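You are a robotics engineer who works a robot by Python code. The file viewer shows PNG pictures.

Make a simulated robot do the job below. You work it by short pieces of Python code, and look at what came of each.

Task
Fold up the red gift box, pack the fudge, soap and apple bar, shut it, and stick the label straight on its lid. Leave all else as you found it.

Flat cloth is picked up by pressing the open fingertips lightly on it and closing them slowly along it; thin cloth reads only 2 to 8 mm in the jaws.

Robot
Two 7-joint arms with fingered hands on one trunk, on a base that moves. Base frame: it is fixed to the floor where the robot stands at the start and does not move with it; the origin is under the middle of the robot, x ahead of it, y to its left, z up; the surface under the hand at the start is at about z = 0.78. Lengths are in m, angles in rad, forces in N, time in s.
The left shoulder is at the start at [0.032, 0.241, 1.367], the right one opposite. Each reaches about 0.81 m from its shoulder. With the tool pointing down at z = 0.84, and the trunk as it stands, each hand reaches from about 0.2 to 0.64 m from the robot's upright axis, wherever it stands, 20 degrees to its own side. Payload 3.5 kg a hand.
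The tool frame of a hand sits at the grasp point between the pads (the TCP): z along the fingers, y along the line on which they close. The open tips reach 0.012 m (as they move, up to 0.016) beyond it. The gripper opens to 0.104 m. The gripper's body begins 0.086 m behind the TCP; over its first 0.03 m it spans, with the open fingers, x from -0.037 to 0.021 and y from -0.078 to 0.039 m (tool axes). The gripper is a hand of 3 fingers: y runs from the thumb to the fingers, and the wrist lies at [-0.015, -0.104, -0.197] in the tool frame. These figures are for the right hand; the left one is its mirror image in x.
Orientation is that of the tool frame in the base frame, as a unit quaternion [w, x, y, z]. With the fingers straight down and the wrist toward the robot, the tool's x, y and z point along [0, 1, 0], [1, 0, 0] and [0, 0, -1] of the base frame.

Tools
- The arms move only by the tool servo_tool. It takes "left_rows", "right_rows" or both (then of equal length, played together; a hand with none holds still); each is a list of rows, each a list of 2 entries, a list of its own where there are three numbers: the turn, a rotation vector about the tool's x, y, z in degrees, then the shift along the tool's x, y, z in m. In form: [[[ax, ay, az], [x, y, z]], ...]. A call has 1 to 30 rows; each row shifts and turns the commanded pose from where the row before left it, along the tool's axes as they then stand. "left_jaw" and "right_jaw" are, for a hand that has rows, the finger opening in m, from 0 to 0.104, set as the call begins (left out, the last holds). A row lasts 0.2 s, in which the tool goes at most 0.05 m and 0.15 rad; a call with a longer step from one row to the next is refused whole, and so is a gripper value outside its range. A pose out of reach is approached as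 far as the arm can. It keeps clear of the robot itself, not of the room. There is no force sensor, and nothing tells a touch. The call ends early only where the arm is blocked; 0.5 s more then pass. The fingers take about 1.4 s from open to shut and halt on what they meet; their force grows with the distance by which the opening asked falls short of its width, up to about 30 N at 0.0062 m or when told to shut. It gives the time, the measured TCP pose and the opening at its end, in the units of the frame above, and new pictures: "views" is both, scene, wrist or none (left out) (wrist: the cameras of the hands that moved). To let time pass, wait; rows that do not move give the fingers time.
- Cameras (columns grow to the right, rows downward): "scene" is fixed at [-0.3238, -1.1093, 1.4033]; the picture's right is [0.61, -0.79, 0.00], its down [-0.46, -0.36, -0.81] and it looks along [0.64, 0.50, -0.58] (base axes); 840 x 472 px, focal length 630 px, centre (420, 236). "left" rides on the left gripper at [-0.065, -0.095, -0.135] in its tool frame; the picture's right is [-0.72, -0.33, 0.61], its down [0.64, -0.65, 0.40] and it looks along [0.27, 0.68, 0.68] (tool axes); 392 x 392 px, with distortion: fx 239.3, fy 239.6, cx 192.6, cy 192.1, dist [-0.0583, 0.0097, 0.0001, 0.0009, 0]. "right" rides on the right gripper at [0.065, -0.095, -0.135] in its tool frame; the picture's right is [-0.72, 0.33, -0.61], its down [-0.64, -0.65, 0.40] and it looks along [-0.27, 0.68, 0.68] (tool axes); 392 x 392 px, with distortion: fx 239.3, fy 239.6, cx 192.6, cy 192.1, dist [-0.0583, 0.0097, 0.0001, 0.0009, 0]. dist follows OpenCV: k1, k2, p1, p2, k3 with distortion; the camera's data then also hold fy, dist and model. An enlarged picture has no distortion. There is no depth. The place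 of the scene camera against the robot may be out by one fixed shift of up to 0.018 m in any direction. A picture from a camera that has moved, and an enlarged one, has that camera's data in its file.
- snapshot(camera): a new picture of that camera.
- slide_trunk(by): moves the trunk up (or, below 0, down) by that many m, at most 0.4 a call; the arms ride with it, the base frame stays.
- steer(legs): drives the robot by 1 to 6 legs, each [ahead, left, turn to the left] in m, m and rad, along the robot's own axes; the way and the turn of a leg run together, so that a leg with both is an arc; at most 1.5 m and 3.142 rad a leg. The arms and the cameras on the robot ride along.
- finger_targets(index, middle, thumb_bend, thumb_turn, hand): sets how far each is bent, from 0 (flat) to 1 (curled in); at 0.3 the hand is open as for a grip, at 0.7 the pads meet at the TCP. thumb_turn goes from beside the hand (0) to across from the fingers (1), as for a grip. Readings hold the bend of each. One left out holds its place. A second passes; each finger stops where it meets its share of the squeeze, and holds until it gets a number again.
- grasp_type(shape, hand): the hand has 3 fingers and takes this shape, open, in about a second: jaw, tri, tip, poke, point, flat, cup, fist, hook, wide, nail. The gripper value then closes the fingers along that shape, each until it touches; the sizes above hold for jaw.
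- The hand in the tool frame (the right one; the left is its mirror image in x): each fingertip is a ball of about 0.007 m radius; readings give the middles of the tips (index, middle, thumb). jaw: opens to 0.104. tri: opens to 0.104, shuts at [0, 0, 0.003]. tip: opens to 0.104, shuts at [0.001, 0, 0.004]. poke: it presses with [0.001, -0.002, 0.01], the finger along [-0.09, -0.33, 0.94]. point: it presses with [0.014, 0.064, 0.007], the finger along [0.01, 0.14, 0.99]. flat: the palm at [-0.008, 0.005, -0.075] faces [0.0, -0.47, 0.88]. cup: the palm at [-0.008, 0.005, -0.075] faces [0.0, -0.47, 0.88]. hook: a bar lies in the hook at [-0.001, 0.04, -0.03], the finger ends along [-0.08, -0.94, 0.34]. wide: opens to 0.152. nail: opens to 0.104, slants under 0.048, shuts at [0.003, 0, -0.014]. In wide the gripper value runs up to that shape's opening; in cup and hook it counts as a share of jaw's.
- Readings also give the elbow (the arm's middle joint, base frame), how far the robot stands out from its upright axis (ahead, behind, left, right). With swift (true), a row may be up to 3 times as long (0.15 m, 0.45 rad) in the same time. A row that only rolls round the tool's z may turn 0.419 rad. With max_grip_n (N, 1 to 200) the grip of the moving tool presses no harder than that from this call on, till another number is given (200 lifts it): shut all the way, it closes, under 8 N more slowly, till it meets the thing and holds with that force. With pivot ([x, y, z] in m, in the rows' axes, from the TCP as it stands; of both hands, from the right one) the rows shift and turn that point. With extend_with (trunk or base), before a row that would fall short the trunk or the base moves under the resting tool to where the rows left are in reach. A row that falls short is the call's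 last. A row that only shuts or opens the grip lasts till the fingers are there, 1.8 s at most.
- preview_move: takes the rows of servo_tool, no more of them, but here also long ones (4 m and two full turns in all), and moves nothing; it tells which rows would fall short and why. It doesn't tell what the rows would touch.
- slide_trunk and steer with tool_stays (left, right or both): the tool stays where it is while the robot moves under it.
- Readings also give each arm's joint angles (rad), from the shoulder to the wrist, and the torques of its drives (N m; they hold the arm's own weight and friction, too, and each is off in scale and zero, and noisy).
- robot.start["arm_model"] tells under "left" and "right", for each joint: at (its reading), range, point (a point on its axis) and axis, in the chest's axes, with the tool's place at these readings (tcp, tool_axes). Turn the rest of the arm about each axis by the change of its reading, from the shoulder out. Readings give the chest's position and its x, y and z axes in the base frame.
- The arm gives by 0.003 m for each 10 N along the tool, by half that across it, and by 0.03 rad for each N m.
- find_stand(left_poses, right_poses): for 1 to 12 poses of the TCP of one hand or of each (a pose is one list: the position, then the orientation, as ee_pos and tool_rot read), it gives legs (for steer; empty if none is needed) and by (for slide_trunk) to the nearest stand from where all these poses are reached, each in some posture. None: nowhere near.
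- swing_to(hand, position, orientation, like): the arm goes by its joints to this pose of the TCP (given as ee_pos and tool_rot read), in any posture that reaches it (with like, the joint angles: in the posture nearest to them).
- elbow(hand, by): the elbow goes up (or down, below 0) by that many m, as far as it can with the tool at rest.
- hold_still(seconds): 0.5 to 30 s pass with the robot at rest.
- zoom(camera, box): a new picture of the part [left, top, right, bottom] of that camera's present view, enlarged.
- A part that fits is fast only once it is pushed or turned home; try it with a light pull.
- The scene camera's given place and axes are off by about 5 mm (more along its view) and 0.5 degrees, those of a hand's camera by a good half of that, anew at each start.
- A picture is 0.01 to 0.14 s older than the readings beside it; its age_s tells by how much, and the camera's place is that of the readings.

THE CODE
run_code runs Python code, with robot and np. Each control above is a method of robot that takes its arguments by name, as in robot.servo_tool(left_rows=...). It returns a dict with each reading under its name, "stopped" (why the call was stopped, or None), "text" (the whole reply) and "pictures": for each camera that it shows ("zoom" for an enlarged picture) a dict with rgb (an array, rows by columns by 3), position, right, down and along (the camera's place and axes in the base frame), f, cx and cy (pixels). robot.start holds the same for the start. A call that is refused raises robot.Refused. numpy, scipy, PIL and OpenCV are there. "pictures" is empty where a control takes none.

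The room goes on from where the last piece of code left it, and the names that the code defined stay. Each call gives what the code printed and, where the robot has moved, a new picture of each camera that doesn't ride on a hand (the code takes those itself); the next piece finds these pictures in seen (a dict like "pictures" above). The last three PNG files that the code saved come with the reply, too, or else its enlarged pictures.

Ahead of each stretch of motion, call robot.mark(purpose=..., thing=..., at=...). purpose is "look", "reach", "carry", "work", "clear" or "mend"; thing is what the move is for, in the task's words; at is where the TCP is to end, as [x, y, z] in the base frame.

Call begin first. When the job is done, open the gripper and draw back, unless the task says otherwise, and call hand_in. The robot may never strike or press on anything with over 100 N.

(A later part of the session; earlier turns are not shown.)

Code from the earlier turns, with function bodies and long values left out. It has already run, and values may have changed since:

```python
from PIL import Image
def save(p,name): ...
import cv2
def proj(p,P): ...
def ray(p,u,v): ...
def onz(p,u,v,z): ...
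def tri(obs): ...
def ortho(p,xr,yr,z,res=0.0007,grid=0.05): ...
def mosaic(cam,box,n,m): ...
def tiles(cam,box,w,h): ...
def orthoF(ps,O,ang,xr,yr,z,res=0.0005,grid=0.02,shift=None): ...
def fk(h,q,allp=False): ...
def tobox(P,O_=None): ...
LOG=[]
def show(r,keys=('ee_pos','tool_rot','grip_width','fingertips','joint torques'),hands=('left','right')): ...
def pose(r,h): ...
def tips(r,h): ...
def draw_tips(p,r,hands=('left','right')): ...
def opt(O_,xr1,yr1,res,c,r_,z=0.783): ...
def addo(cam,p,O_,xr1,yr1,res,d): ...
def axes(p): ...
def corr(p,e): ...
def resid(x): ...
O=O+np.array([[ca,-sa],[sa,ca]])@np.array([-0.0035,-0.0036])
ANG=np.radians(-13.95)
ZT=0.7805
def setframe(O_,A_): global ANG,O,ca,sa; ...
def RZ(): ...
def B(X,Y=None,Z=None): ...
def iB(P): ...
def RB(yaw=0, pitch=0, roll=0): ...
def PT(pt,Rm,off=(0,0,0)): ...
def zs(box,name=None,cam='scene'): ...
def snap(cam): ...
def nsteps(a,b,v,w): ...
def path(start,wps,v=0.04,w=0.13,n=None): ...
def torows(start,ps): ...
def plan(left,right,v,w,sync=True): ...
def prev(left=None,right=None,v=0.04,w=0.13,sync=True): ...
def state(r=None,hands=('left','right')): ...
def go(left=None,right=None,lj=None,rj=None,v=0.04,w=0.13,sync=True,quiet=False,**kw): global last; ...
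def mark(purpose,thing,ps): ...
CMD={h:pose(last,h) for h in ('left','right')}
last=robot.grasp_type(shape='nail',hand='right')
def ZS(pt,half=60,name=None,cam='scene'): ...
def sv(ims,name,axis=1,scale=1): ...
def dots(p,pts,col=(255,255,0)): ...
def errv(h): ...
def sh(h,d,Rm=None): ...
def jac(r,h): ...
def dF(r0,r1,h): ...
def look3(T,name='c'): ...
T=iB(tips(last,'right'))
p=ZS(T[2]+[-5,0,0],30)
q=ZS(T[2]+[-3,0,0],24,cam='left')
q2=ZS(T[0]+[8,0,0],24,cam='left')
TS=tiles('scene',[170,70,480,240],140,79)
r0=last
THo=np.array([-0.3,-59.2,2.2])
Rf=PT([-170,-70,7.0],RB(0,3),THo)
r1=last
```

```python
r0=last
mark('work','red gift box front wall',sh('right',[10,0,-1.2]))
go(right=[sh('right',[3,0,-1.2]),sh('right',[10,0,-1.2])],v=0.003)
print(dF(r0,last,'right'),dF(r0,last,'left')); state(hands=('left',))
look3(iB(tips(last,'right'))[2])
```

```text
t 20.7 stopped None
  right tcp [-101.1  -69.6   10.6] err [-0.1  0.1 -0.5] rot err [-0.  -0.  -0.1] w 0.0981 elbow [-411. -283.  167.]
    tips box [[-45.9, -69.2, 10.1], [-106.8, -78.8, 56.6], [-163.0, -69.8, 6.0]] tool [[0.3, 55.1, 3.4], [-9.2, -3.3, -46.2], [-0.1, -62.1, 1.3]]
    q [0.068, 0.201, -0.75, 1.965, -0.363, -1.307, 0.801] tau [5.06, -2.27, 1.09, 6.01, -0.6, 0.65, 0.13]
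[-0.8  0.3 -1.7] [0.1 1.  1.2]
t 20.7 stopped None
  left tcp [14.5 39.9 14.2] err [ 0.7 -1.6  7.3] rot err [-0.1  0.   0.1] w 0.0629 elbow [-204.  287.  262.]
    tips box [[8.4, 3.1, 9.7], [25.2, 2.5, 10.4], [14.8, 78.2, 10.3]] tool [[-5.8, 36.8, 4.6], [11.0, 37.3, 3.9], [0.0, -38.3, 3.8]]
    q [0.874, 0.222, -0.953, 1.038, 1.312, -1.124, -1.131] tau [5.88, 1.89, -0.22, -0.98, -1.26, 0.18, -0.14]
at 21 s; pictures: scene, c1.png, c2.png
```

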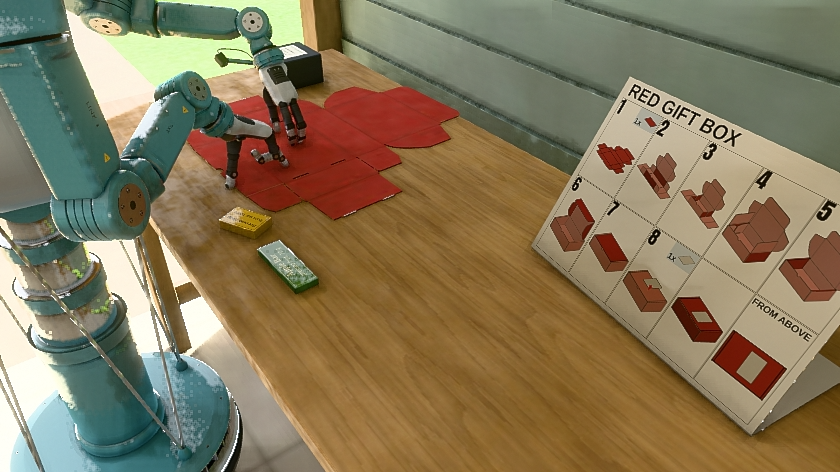

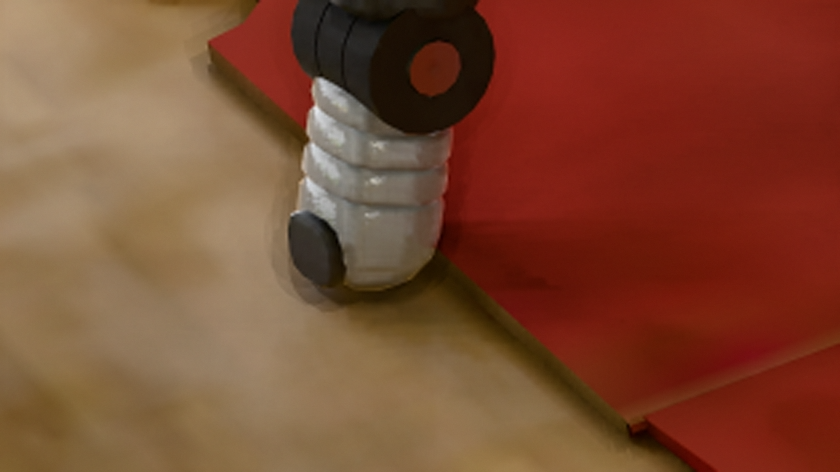

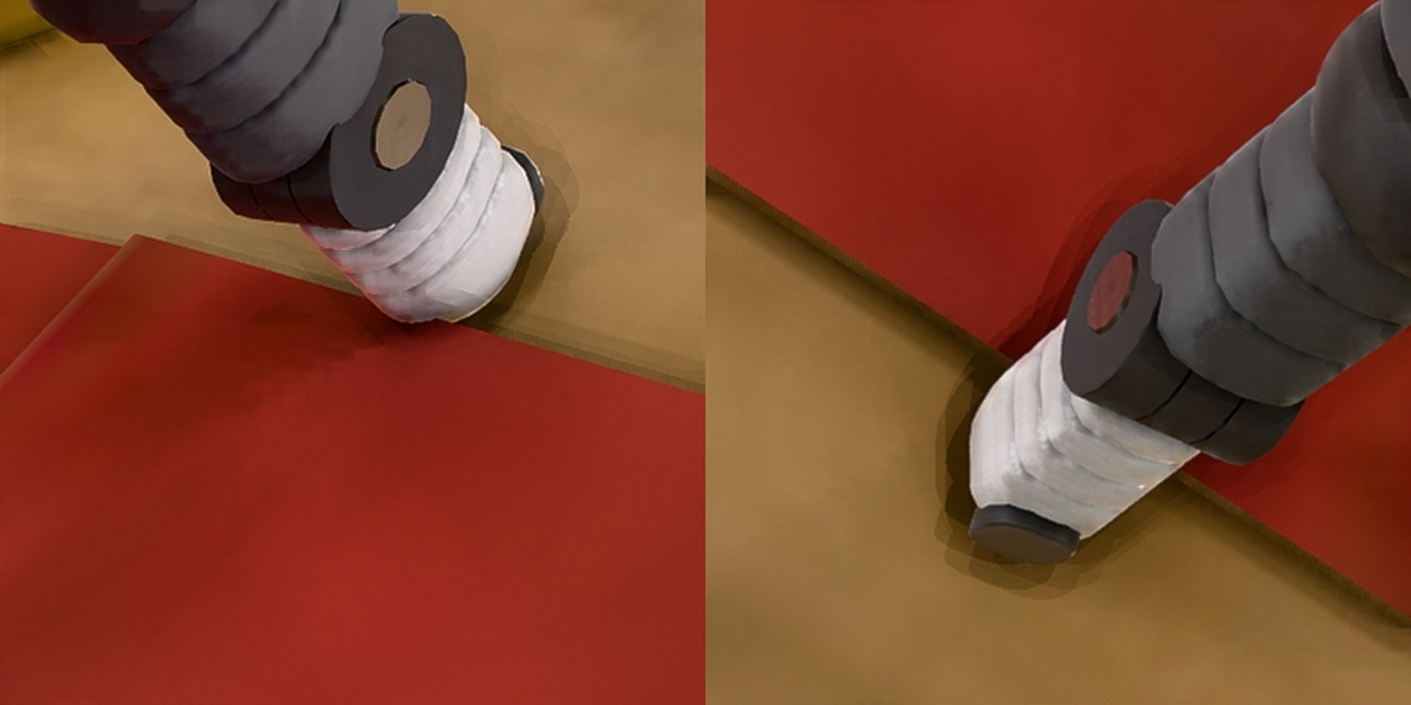

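```python
go(right=[sh('right',[6,0,-1.0])],v=0.003)
print(dF(r0,last,'right'),dF(r0,last,'left'),last['right_bend']); state(hands=('left',))
look3(iB(tips(last,'right'))[2])
```

```text
t 21.8 stopped None
  right tcp [-98.2 -70.8  10. ] err [-3.2 -1.1 -0.1] rot err [ 0.2 -0.2 -0.1] w 0.103 elbow [-411. -278.  166.]
    tips box [[-41.1, -70.4, 9.7], [-103.8, -79.8, 56.0], [-162.0, -71.5, 6.6]] tool [[0.3, 57.0, 3.1], [-9.2, -3.3, -46.2], [-0.6, -63.9, 0.3]]
    q [0.08, 0.199, -0.744, 1.953, -0.349, -1.307, 0.794] tau [6.7, -2.09, 2.3, 5.53, -1.13, 0.91, 0.1]
[-5.   0.9  0.1] [ 2.1  1.6 -0. ] [0.31, 0.93, 0.26, 0.97]
t 21.8 stopped None
  left tcp [16.  40.2 14.7] err [ 2.2 -1.3  7.8] rot err [-0.2  0.   0.1] w 0.0483 elbow [-204.  287.  262.]
    tips box [[11.5, 10.5, 10.7], [26.8, 6.6, 11.3], [15.9, 69.2, 10.9]] tool [[-4.3, 29.8, 4.1], [11.0, 33.5, 3.5], [-0.3, -29.0, 3.7]]
    q [0.876, 0.22, -0.951, 1.031, 1.314, -1.124, -1.138] tau [5.32, 1.24, -0.48, -0.1, -0.85, -0.14, -0.14]
at 22 s; pictures: scene, c1.png, c2.png
```

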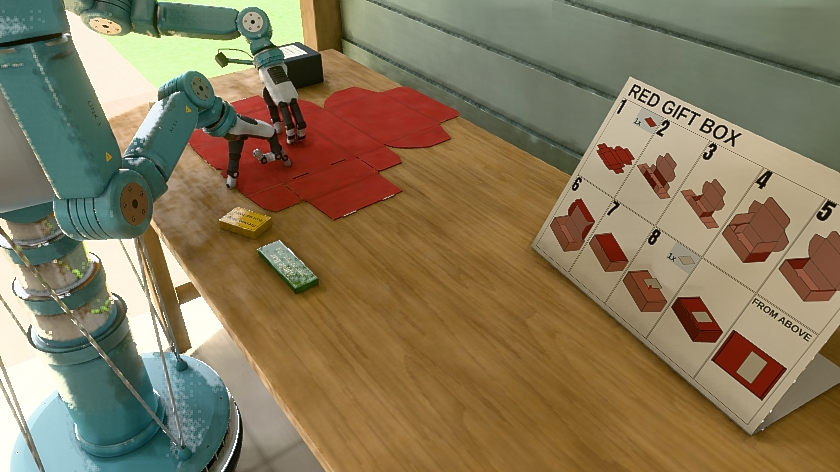

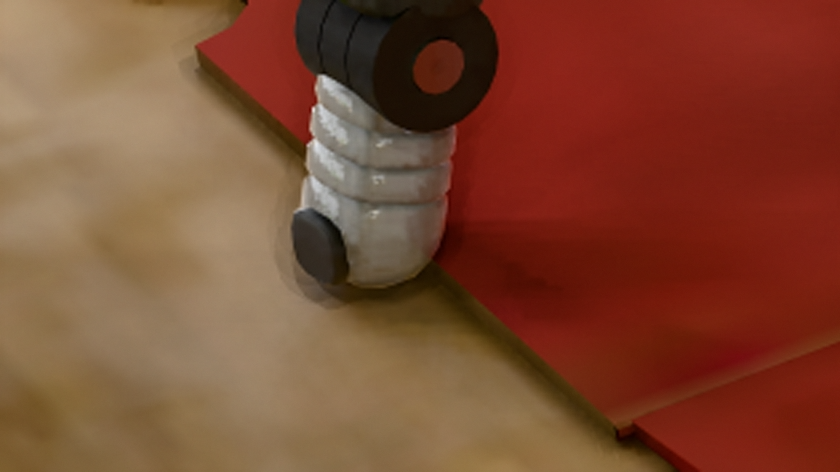

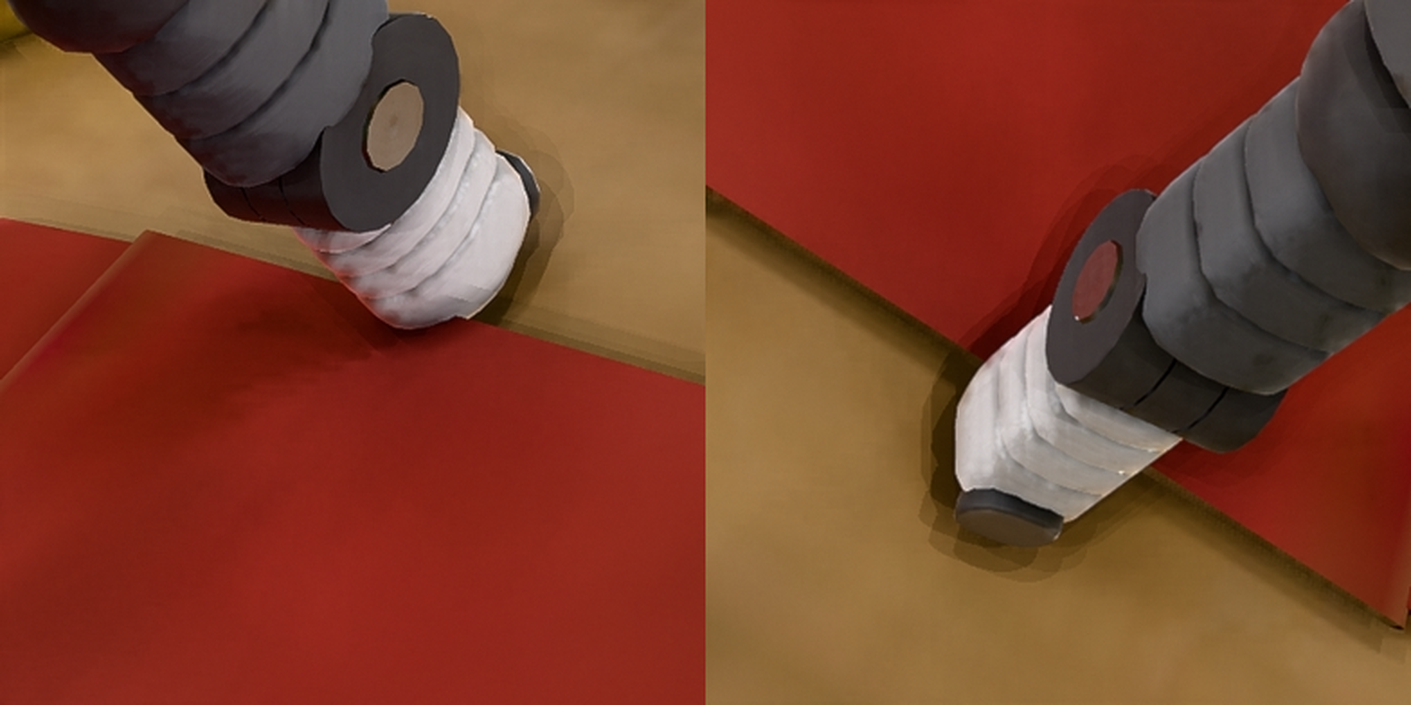

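```python
r0=last
c=iB(CMD['right'][0]+CMD['right'][1]@THo/1000); print(c)
go(right=[PT(c+[3,0,0],RB(0,3),THo),PT(c+[4,0,3],RB(0,12),THo),PT(c+[5,0,9],RB(0,20),THo),PT(c+[7,0,18],RB(0,24),THo)],v=0.004,w=0.05)
print(dF(r0,last,'right'),dF(r0,last,'left'),last['right_bend']); state(hands=('left',))
look3(iB(tips(last,'right'))[2])
```

```text
[-154.   -70.     4.8]
t 24.3 stopped None
  right tcp [-93.9 -69.3  48.6] err [-0.1  0.4 -0.3] rot err [-0.1 -0.  -0. ] w 0.0944 elbow [-445. -299.  170.]
    tips box [[-39.8, -69.9, 70.3], [-115.8, -78.5, 89.4], [-148.1, -69.0, 22.7]] tool [[-0.6, 58.3, 2.3], [-9.2, -3.3, -46.2], [0.3, -60.0, 1.5]]
    q [-0.04, 0.283, -0.846, 2.035, -0.794, -1.087, 1.051] tau [2.54, -1.61, 0.56, 5.8, -0.64, 0.5, 0.23]
[ 9.1  0.9 -2.5] [ 0.2 -1.1 -0.5] [0.32, 0.93, 0.32, 0.97]
t 24.3 stopped None
  left tcp [16.1 40.8 14. ] err [ 2.3 -0.7  7.1] rot err [0.  0.  0.1] w 0.0531 elbow [-203.  284.  266.]
    tips box [[9.7, 7.8, 10.8], [27.1, 4.9, 11.0], [15.2, 72.6, 10.9]] tool [[-6.1, 33.0, 3.2], [11.3, 35.8, 3.0], [-1.1, -31.8, 3.1]]
    q [0.878, 0.22, -0.953, 1.031, 1.312, -1.126, -1.133] tau [5.73, 1.89, -0.54, -0.45, -0.95, -0.25, -0.11]
at 25 s; pictures: scene, c1.png, c2.png
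```

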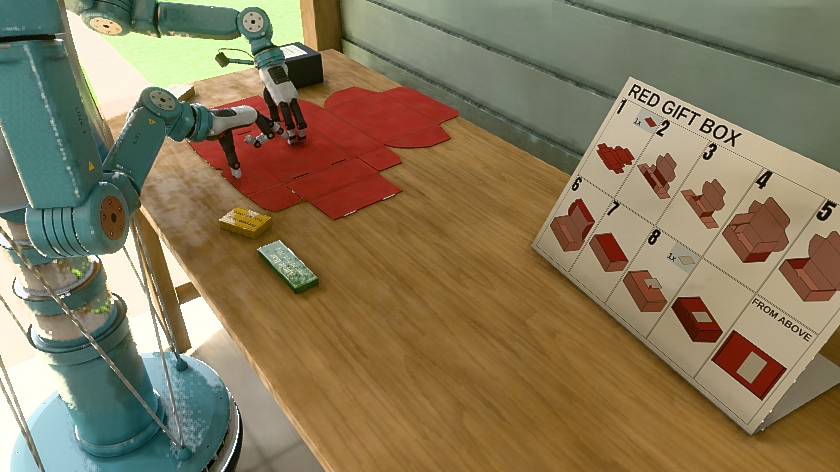

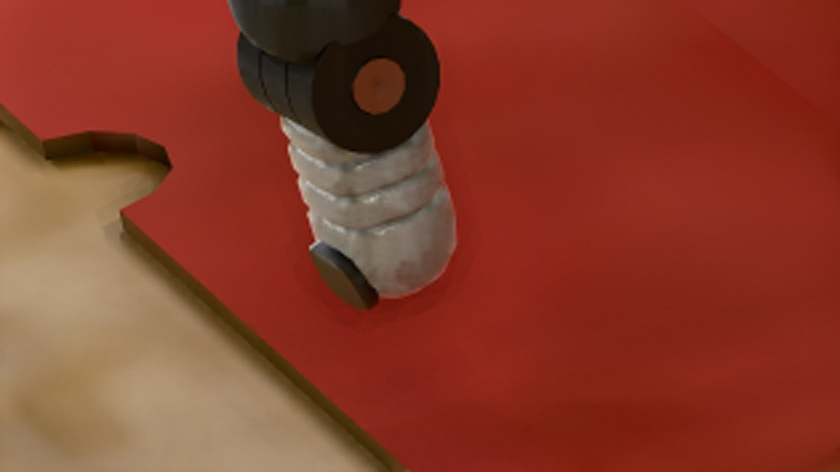

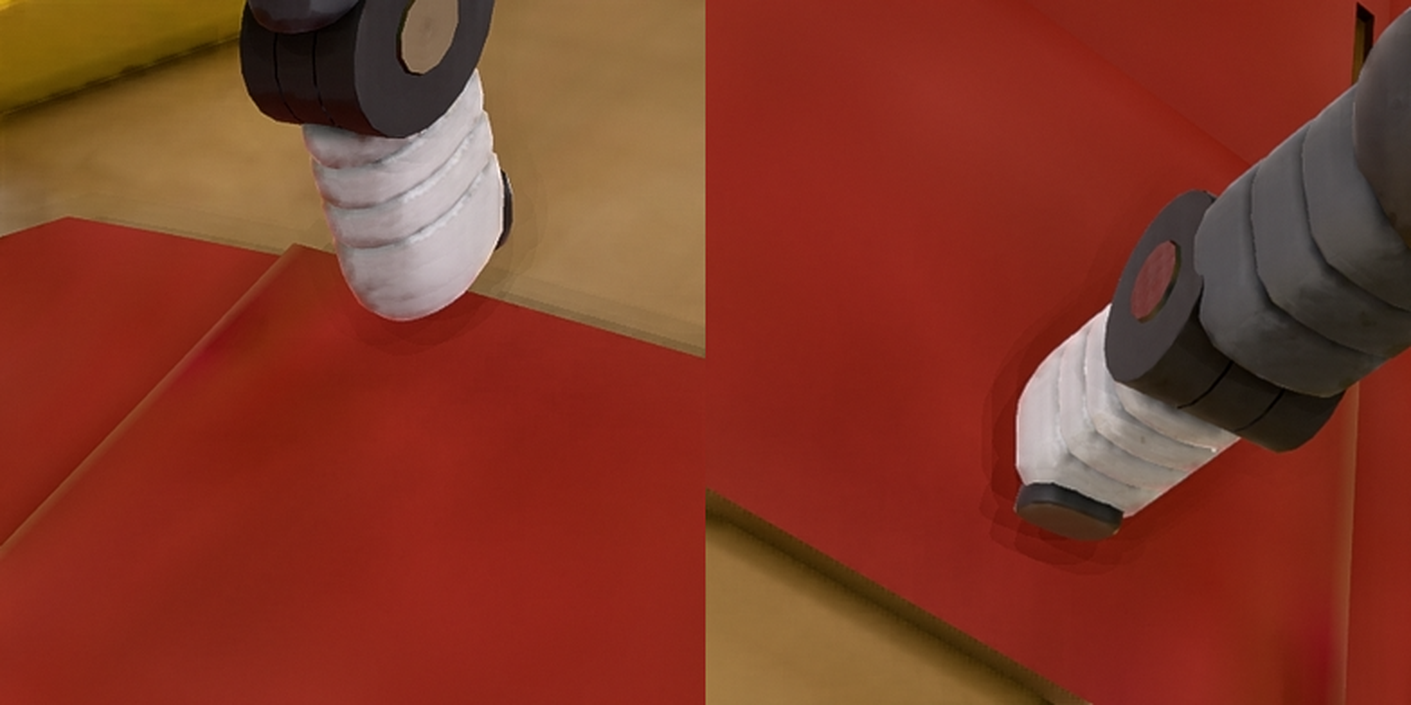

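```python
pts=[[-158,y,3.2] for y in range(-120,121,10)]+[[-81,y,3.2] for y in range(-120,121,10)]+[[-147.6,0,3.2]]
p=ZS([-140,-60,3],90); q=ZS([-140,-40,3],70,cam='left'); q2=ZS([-150,-10,3],50,cam='right')
sv([dots(p,pts)],'c1.png'); sv([dots(q,pts),dots(q2,pts)],'c2.png',scale=2)
p=ZS([-150,-130,3],45); sv([p],'c3.png')
```

```text
at 28 s; pictures: c1.png, c2.png, c3.png
```

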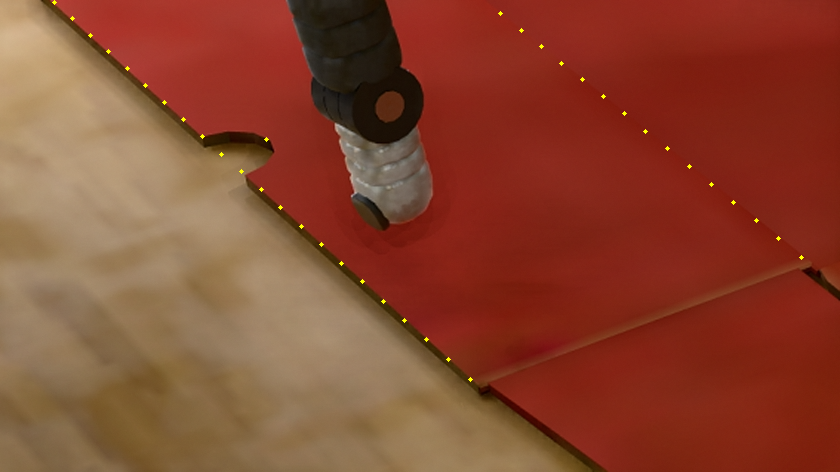

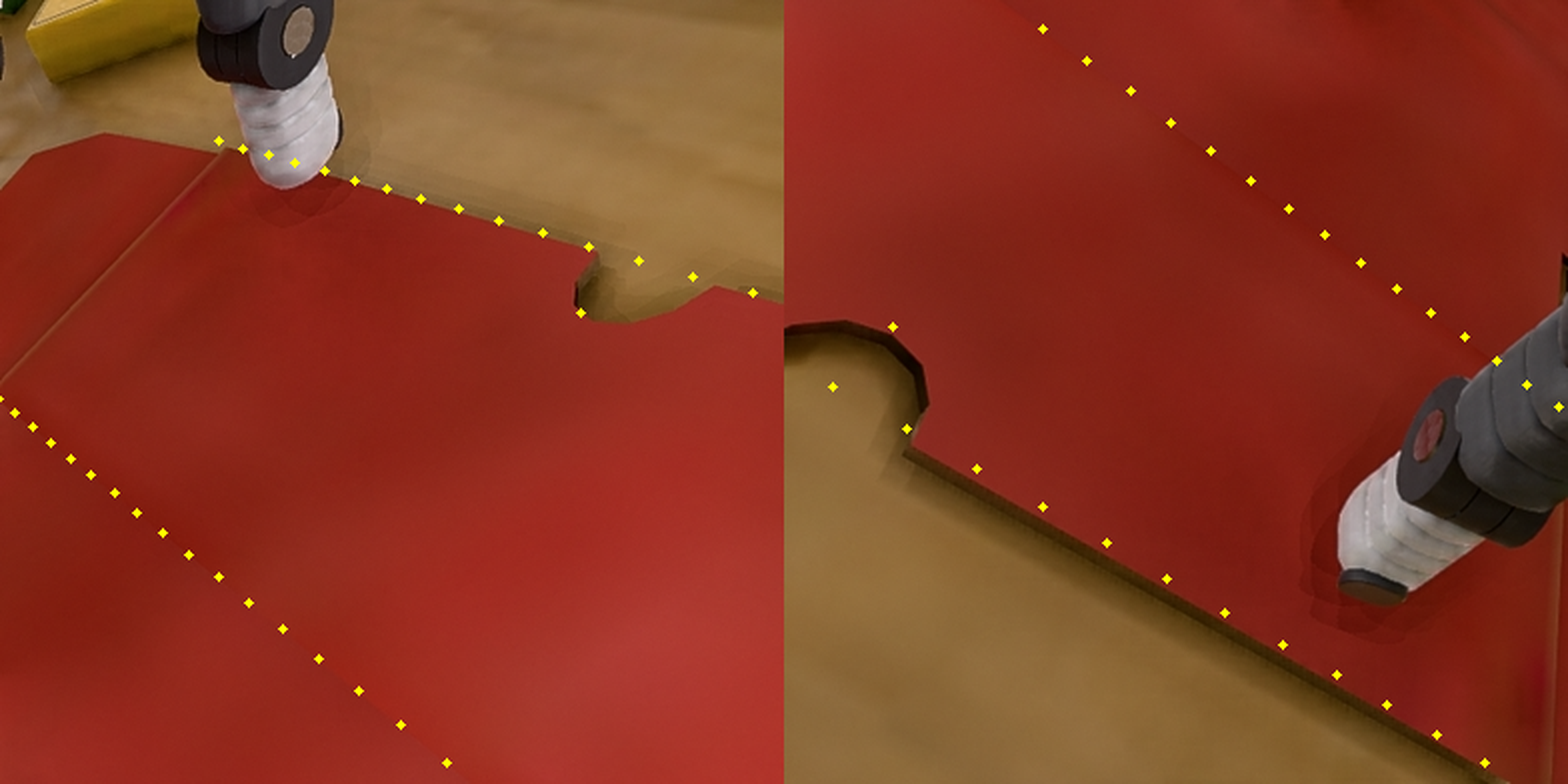

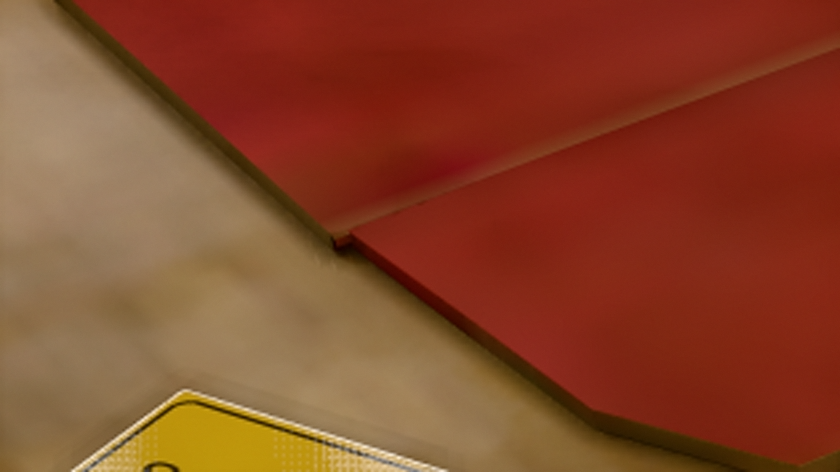

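```python
TH=np.array([2.1,-22.9,-15.5])
Rf=PT([-173,-70,6.0],RB(0,9),TH)
mark('mend','red gift box front wall',Rf)
go(right=[PT([-166,-70,42],RB(0,14),TH),PT([-173,-70,20],RB(0,9),TH),Rf+(0.005,)],rj=0.03,v=0.012)
r0=last
go(right=[PT([-159,-70,5.8],RB(0,9),TH)],v=0.004)
print(dF(r0,last,'right'),dF(r0,last,'left'),last['right_bend']); state(hands=('left',))
look3(iB(tips(last,'right'))[2])
```

```text
t 30.9 stopped None
  right tcp [-147.6  -73.3   -4.2] err [ 0.4 -1.2  1.5] rot err [-0.1  0.   0.1] w 0.0301 elbow [-459. -303.  166.]
    tips box [[-128.7, -71.9, 13.3], [-158.2, -82.5, 40.9], [-170.5, -71.0, 8.2]] tool [[1.5, 21.4, -14.3], [-9.2, -3.3, -46.2], [2.3, -20.7, -15.9]]
    q [-0.089, 0.284, -0.836, 2.018, -0.593, -1.182, 0.972] tau [1.11, -1.1, -0.01, 4.87, 0.01, -0.04, 0.06]
t 32.2 stopped None
  right tcp [-137.6  -71.3   -3.2] err [-3.6  0.8  2.7] rot err [ 0.3  0.1 -0. ] w 0.032 elbow [-449. -299.  169.]
    tips box [[-118.6, -69.8, 14.2], [-147.9, -80.6, 41.9], [-164.3, -70.0, 7.9]] tool [[1.5, 21.4, -14.3], [-9.2, -3.3, -46.2], [1.4, -24.7, -15.0]]
    q [-0.059, 0.271, -0.824, 2.0, -0.56, -1.187, 0.951] tau [4.11, -0.95, 1.91, 4.05, -0.78, 0.74, 0.19]
[-10.1  -1.4   5.1] [ 1.3 -0.  -0.8] [0.7, 0.93, 0.48, 1.0]
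t 32.2 stopped None
  left tcp [15.8 40.8 14. ] err [ 2.  -0.7  7.1] rot err [0.  0.  0.1] w 0.0533 elbow [-203.  284.  266.]
    tips box [[9.4, 7.9, 10.8], [26.8, 4.9, 11.0], [16.2, 72.7, 11.2]] tool [[-6.1, 33.0, 3.2], [11.3, 35.8, 3.0], [0.2, -31.9, 2.8]]
    q [0.878, 0.218, -0.953, 1.031, 1.311, -1.124, -1.133] tau [5.42, 1.81, -0.5, -0.19, -0.82, -0.51, -0.03]
at 32 s; pictures: scene, c1.png, c2.png
```

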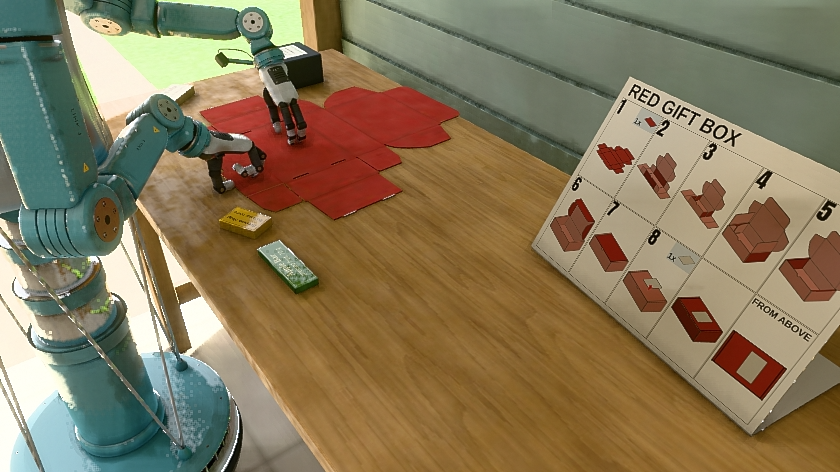

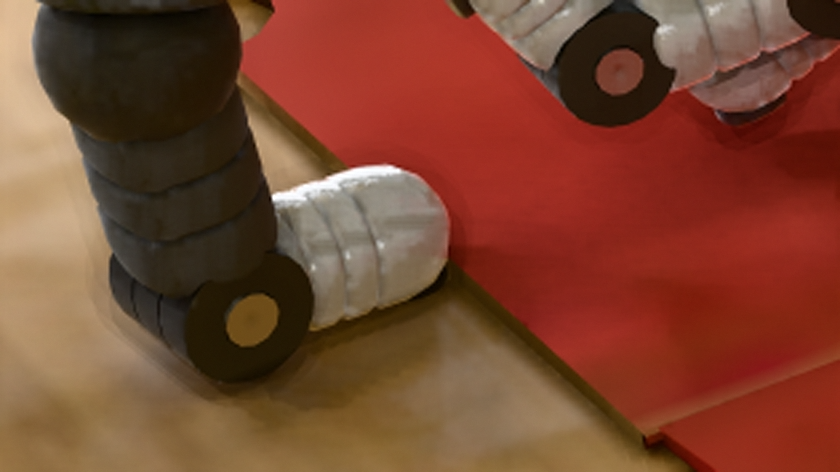

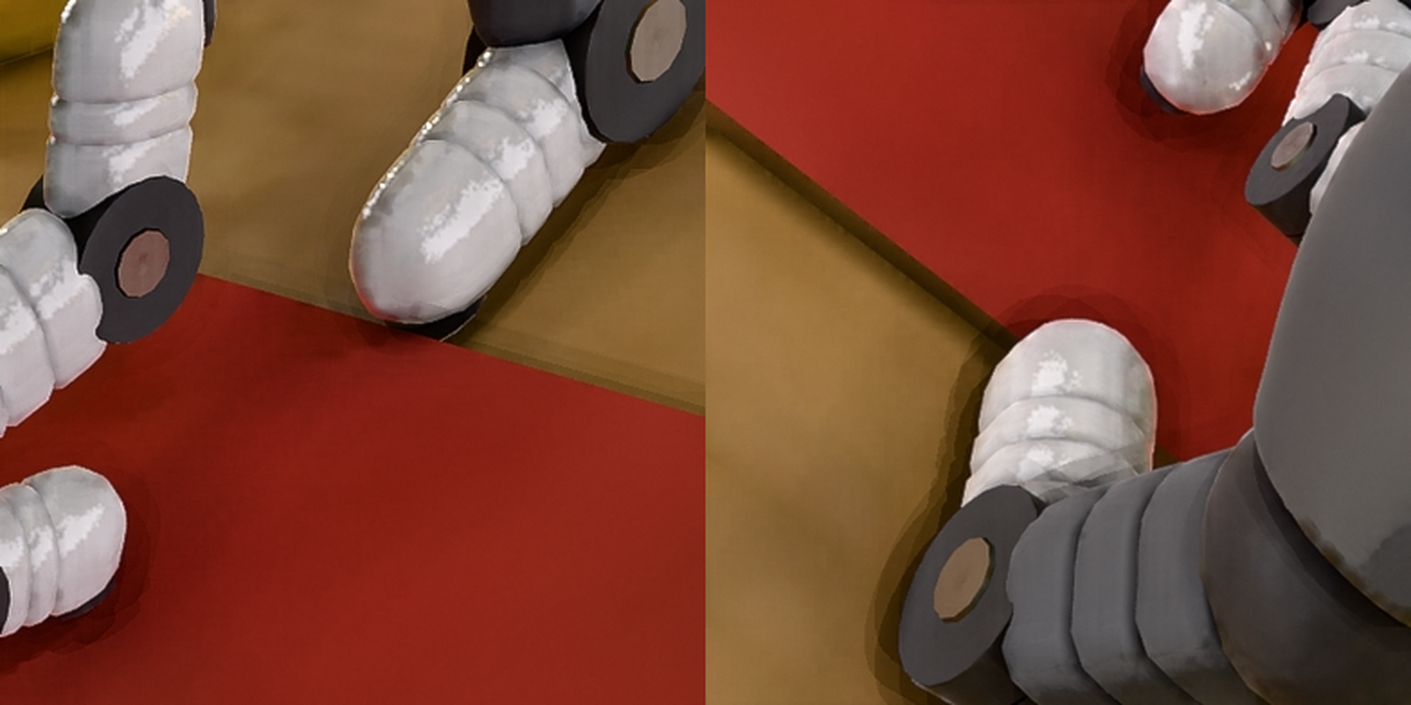

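```python
def rows_go(h,ps,**kw):
    global last
    last=robot.servo_tool(**{h+'_rows':torows(CMD[h],ps)},**kw); CMD[h]=ps[-1]; LOG.append(last)
    if last['stopped'] or 'short' in last['text']: print('!!',last['text'])
    state(last,(h,))
r0=last
ps=[PT([-157,-70,6.0],RB(0,9),TH),PT([-155.5,-70,6.8],RB(0,9),TH)]+[PT([-87.3-68*np.cos(np.radians(t)),-70,7.5+68*np.sin(np.radians(t))],RB(0,9),TH) for t in (10,24,38)]
mark('work','red gift box front wall',ps[-1])
rows_go('right',ps)
print(dF(r0,last,'right'),dF(r0,last,'left'),last['right_bend']); state(hands=('left',))
look3(iB(tips(last,'right'))[2])
```

```text
t 33.6 stopped None
  right tcp [-115.4  -72.4   37.4] err [ 0.4 -0.3 -0.2] rot err [-0.1  0.  -0. ] w 0.0301 elbow [-431. -296.  168.]
    tips box [[-96.5, -70.9, 54.9], [-125.9, -81.7, 82.5], [-139.1, -71.4, 48.3]] tool [[1.5, 21.4, -14.3], [-9.2, -3.3, -46.2], [1.1, -21.7, -14.5]]
    q [0.01, 0.258, -0.805, 2.096, -0.483, -1.307, 0.859] tau [3.6, -2.41, 0.73, 5.95, -0.54, 0.41, 0.17]
[ 7.2  0.8 -6.8] [-0.5  0.2  0.6] [0.7, 0.93, 0.5, 1.0]
t 33.6 stopped None
  left tcp [16.4 40.7 14. ] err [ 2.7 -0.8  7.1] rot err [ 0.1 -0.  -0.1] w 0.0568 elbow [-203.  284.  266.]
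    tips box [[9.9, 4.3, 9.7], [27.5, 4.8, 10.9], [16.3, 76.0, 10.3]] tool [[-6.3, 36.4, 4.2], [11.3, 35.8, 3.0], [-0.3, -35.3, 3.8]]
    q [0.878, 0.22, -0.955, 1.033, 1.311, -1.124, -1.131] tau [5.56, 2.03, -0.53, -0.72, -0.8, -0.41, -0.12]
at 34 s; pictures: scene, c1.png, c2.png
```

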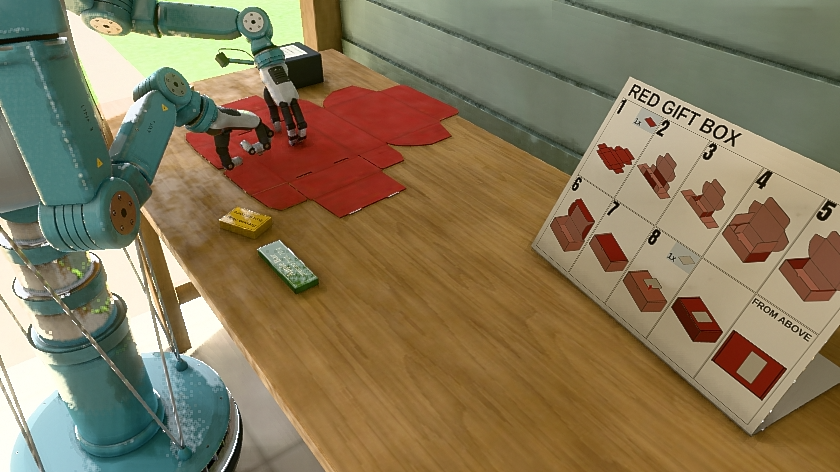

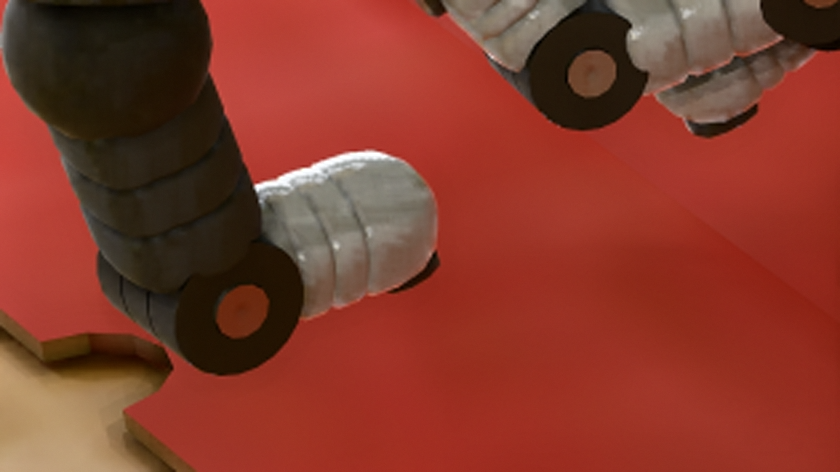

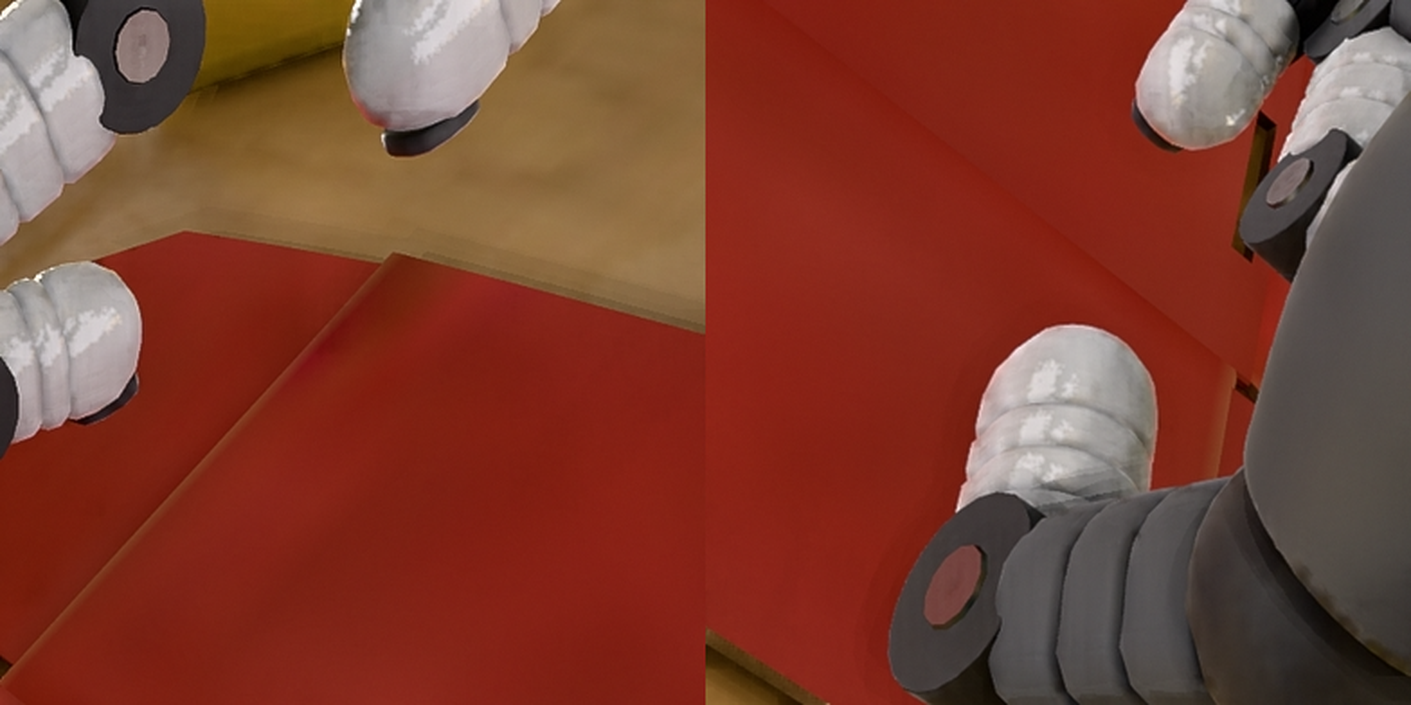

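```python
FE={'sLB':(43,118.6),'sLF':(-43,118.6),'sRB':(43,-118.6),'sRF':(-43,-118.6),'tLB':(43,286.5),'tLF':(-43,286.5),'tRB':(43,-286.5),'tRF':(-43,-286.5)}
def findfe(ps,keys=None,verbose=True):
    out={}
    for k,(x,y) in FE.items():
        if keys and k not in keys: continue
        im=orthoF(ps,O,ANG,((x-36)/1000,(x+36)/1000),((y-14)/1000,(y+14)/1000),ZT+0.0032,res=0.00025,grid=0).astype(int)
        if (im.sum(2)==0).mean()>0.3: continue
        m=((im[...,0]<0.62*np.median(im[...,0]))&(im.sum(2)>0)) if k[0]=='s' else (im[...,2]>np.maximum(130,0.7*im[...,0]))
        n,lab,st,cen=cv2.connectedComponentsWithStats(m.astype(np.uint8))
        for i in range(1,n):
            L=st[i,3]*.25; Wd=st[i,2]*.25
            if (30<L<38 and 2.5<Wd<8) if k[0]=='s' else (22<L<31 and Wd<5.5):
                out[k]=(x+36-cen[i,1]*.25,y+14-cen[i,0]*.25)
    if verbose: print({k:np.round(np.array(v)-FE[k],1).tolist() for k,v in out.items()})
    return out
def fitframe(out,apply=True):
    A_=np.array([FE[k] for k in out]); B_=np.array(list(out.values())); a_=A_-A_.mean(0); b_=B_-B_.mean(0)
    th=np.arctan2((a_[:,0]*b_[:,1]-a_[:,1]*b_[:,0]).sum(),(a_*b_).sum()); Rm=np.array([[np.cos(th),-np.sin(th)],[np.sin(th),np.cos(th)]])
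    t=B_.mean(0)-Rm@A_.mean(0); print('shift',t.round(1),'turn',round(np.degrees(th),2),'res',np.abs(A_@Rm.T+t-B_).max().round(1))
    if apply: setframe(B(t[0],t[1],0)[:2],ANG+th)
TS=tiles('scene',[170,70,480,240],140,79)
f=findfe(TS); fitframe(f)
findfe(tiles('left',[0,0,392,392],130,130)); 
Image.fromarray(orthoF(TS,O,ANG,(-0.25,0.42),(-0.36,0.36),0.7837,res=0.0006)).save('oS.png')
state()
```

```text
{'sLF': [1.5, -1.1], 'sRB': [7.9, 0.6], 'sRF': [8.1, -1.6], 'tRB': [13.0, 0.4], 'tRF': [13.2, -1.9]}
shift [ 4.8 -0.5] turn 1.62 res 0.7
{'sLF': [0.6, 2.6], 'sRF': [-0.1, 5.3]}
t 33.6 stopped None
  left tcp [12.8 40.8 14. ] err [ 2.6 -0.9  7.1] rot err [ 0.1 -0.  -0.1] w 0.0568 elbow [-200.  290.  266.]
    tips box [[5.3, 4.7, 9.7], [22.9, 4.7, 10.9], [13.7, 76.1, 10.3]] tool [[-6.3, 36.4, 4.2], [11.3, 35.8, 3.0], [-0.3, -35.3, 3.8]]
    q [0.878, 0.22, -0.955, 1.033, 1.311, -1.124, -1.131] tau [5.56, 2.03, -0.53, -0.72, -0.8, -0.41, -0.12]
  right tcp [-122.2  -68.5   37.4] err [ 0.4 -0.4 -0.2] rot err [-0.1  0.  -0. ] w 0.0301 elbow [-444. -283.  168.]
    tips box [[-103.3, -67.5, 54.9], [-133.0, -77.4, 82.5], [-145.9, -66.7, 48.3]] tool [[1.5, 21.4, -14.3], [-9.2, -3.3, -46.2], [1.1, -21.7, -14.5]]
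    q [0.01, 0.258, -0.805, 2.096, -0.483, -1.307, 0.859] tau [3.6, -2.41, 0.73, 5.95, -0.54, 0.41, 0.17]
at 34 s; pictures: oS.png
```

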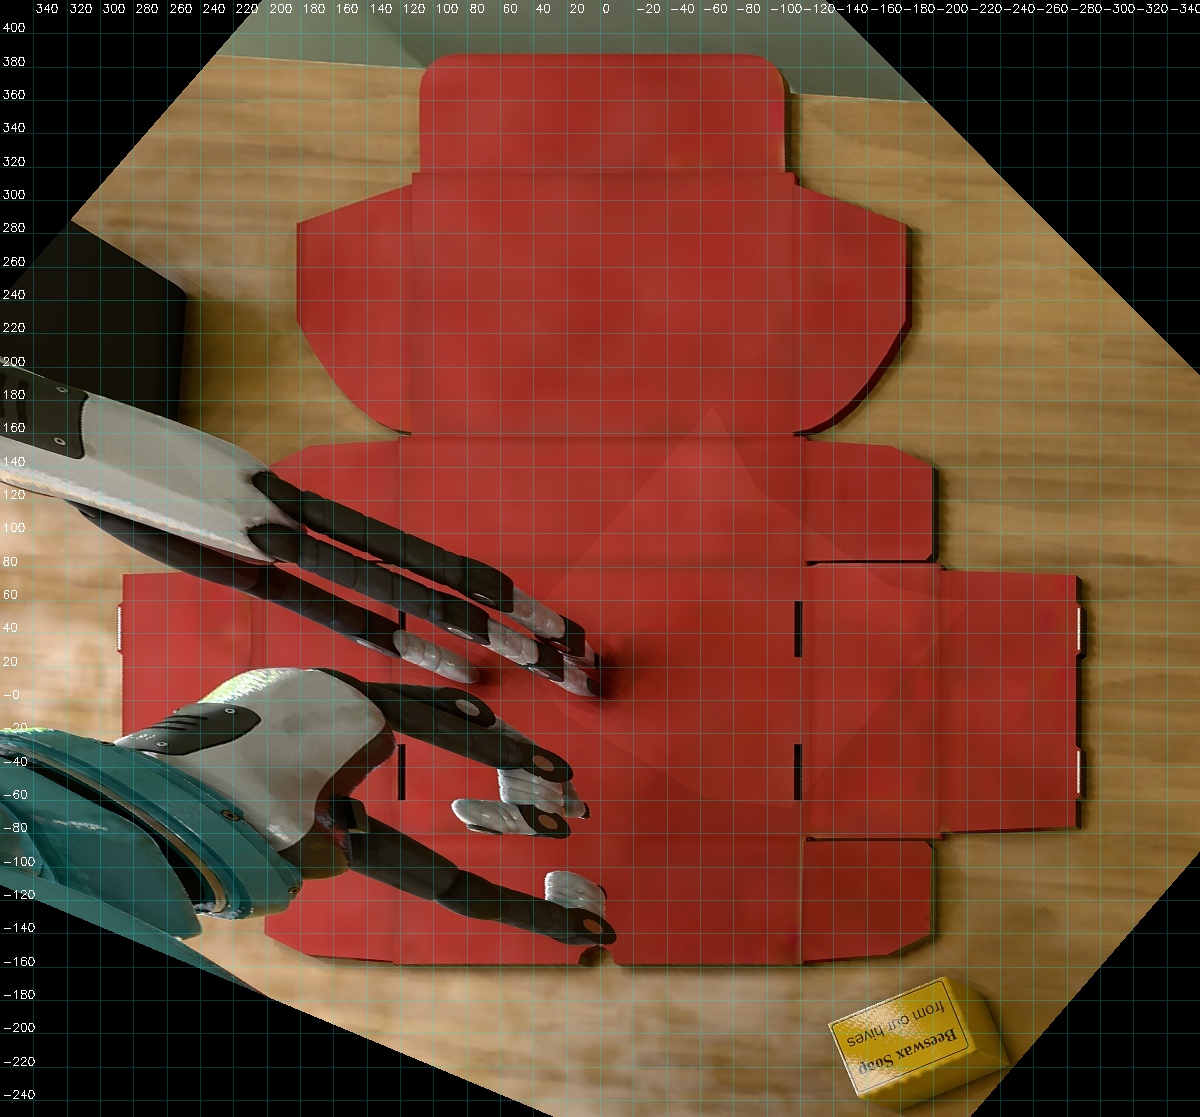

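```python
Re=RB(90,4,-20)
e0=PT([112,-211,9],Re,THo)
prev(right=[PT([-60,-170,70],RB(40,4,-8)),PT([112,-213,40],Re,THo),e0,PT([136,-130,60],Re,THo),PT([22,-125,55],RB(90,0,-30))])
```

```text
26 rows: every row is in reach
right fingertips at the last pose, as now bent (base frame): [[0.439, -0.282, 0.846], [0.427, -0.306, 0.88], [0.429, -0.325, 0.847]]
at 34 s; pictures: scene
```

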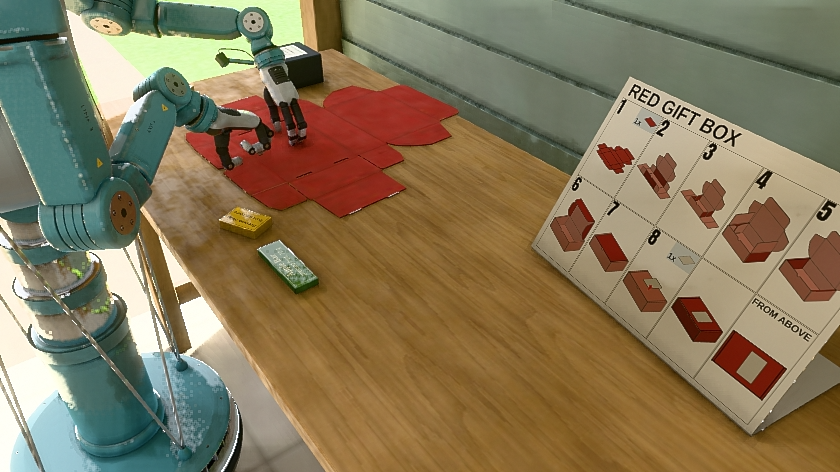

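```python
mark('reach','red gift box back ear',e0)
go(left=[sh('left',[0,0,-1.5])],right=[PT([-40,-165,62],RB(42,4,-8)),PT([112,-212,28],Re,THo),PT([112,-210,12],Re,THo)+(0.01,)],rj=0.104,v=0.045,w=0.14)
r0=last
go(right=[PT([112,-209,5.5],Re,THo)],v=0.003)
print(dF(r0,last,'right'))
def look3(T,hw=45):
    p=ZS(T,hw); q=ZS(T,hw*.8,cam='left'); q2=ZS(T,hw*.8,cam='right')
    sv([p],'c1.png'); sv([q,q2],'c2.png',scale=1.8)
look3(iB(tips(last,'right'))[2]+[0,8,-3])
```

```text
t 37.4 stopped None
  left tcp [12.8 40.6 14. ] err [ 2.7 -1.1  8.6] rot err [ 0.1 -0.  -0.1] w 0.0569 elbow [-200.  290.  266.]
    tips box [[5.3, 4.5, 9.7], [22.9, 4.5, 10.9], [14.2, 76.3, 10.9]] tool [[-6.3, 36.4, 4.2], [11.3, 35.8, 3.0], [0.2, -35.7, 3.2]]
    q [0.878, 0.218, -0.953, 1.031, 1.311, -1.124, -1.133] tau [3.87, 2.45, -1.21, -1.76, -1.2, -0.49, -0.18]
  right tcp [ 108.7 -152.6   17.7] err [-0.8 -1.5 -0.1] rot err [-0.1  0.  -0.1] w 0.0998 elbow [-199. -304.  292.]
    tips box [[108.4, -97.6, 18.3], [101.7, -159.2, 63.9], [110.8, -211.4, 12.1]] tool [[-0.1, 54.9, 3.3], [-9.2, -3.3, -46.2], [0.1, -59.1, 1.7]]
    q [0.967, 0.323, -0.885, 0.707, 1.627, -0.976, -1.829] tau [13.84, 0.13, 2.73, 3.96, 0.5, 0.23, 0.2]
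t 38.4 stopped None
  right tcp [ 109.3 -151.2   13.2] err [-0.2 -1.1  1.9] rot err [-0.1  0.  -0.1] w 0.0998 elbow [-201. -302.  293.]
    tips box [[109.1, -96.2, 13.8], [102.4, -157.8, 59.4], [111.4, -210.1, 7.6]] tool [[-0.1, 54.9, 3.3], [-9.2, -3.3, -46.2], [0.1, -59.1, 1.7]]
    q [0.967, 0.302, -0.88, 0.668, 1.63, -0.97, -1.857] tau [12.88, 0.68, 2.16, 4.37, 0.47, 0.13, 0.23]
[ 0.5 -0.1  0.7]
at 38 s; pictures: scene, c1.png, c2.png
```

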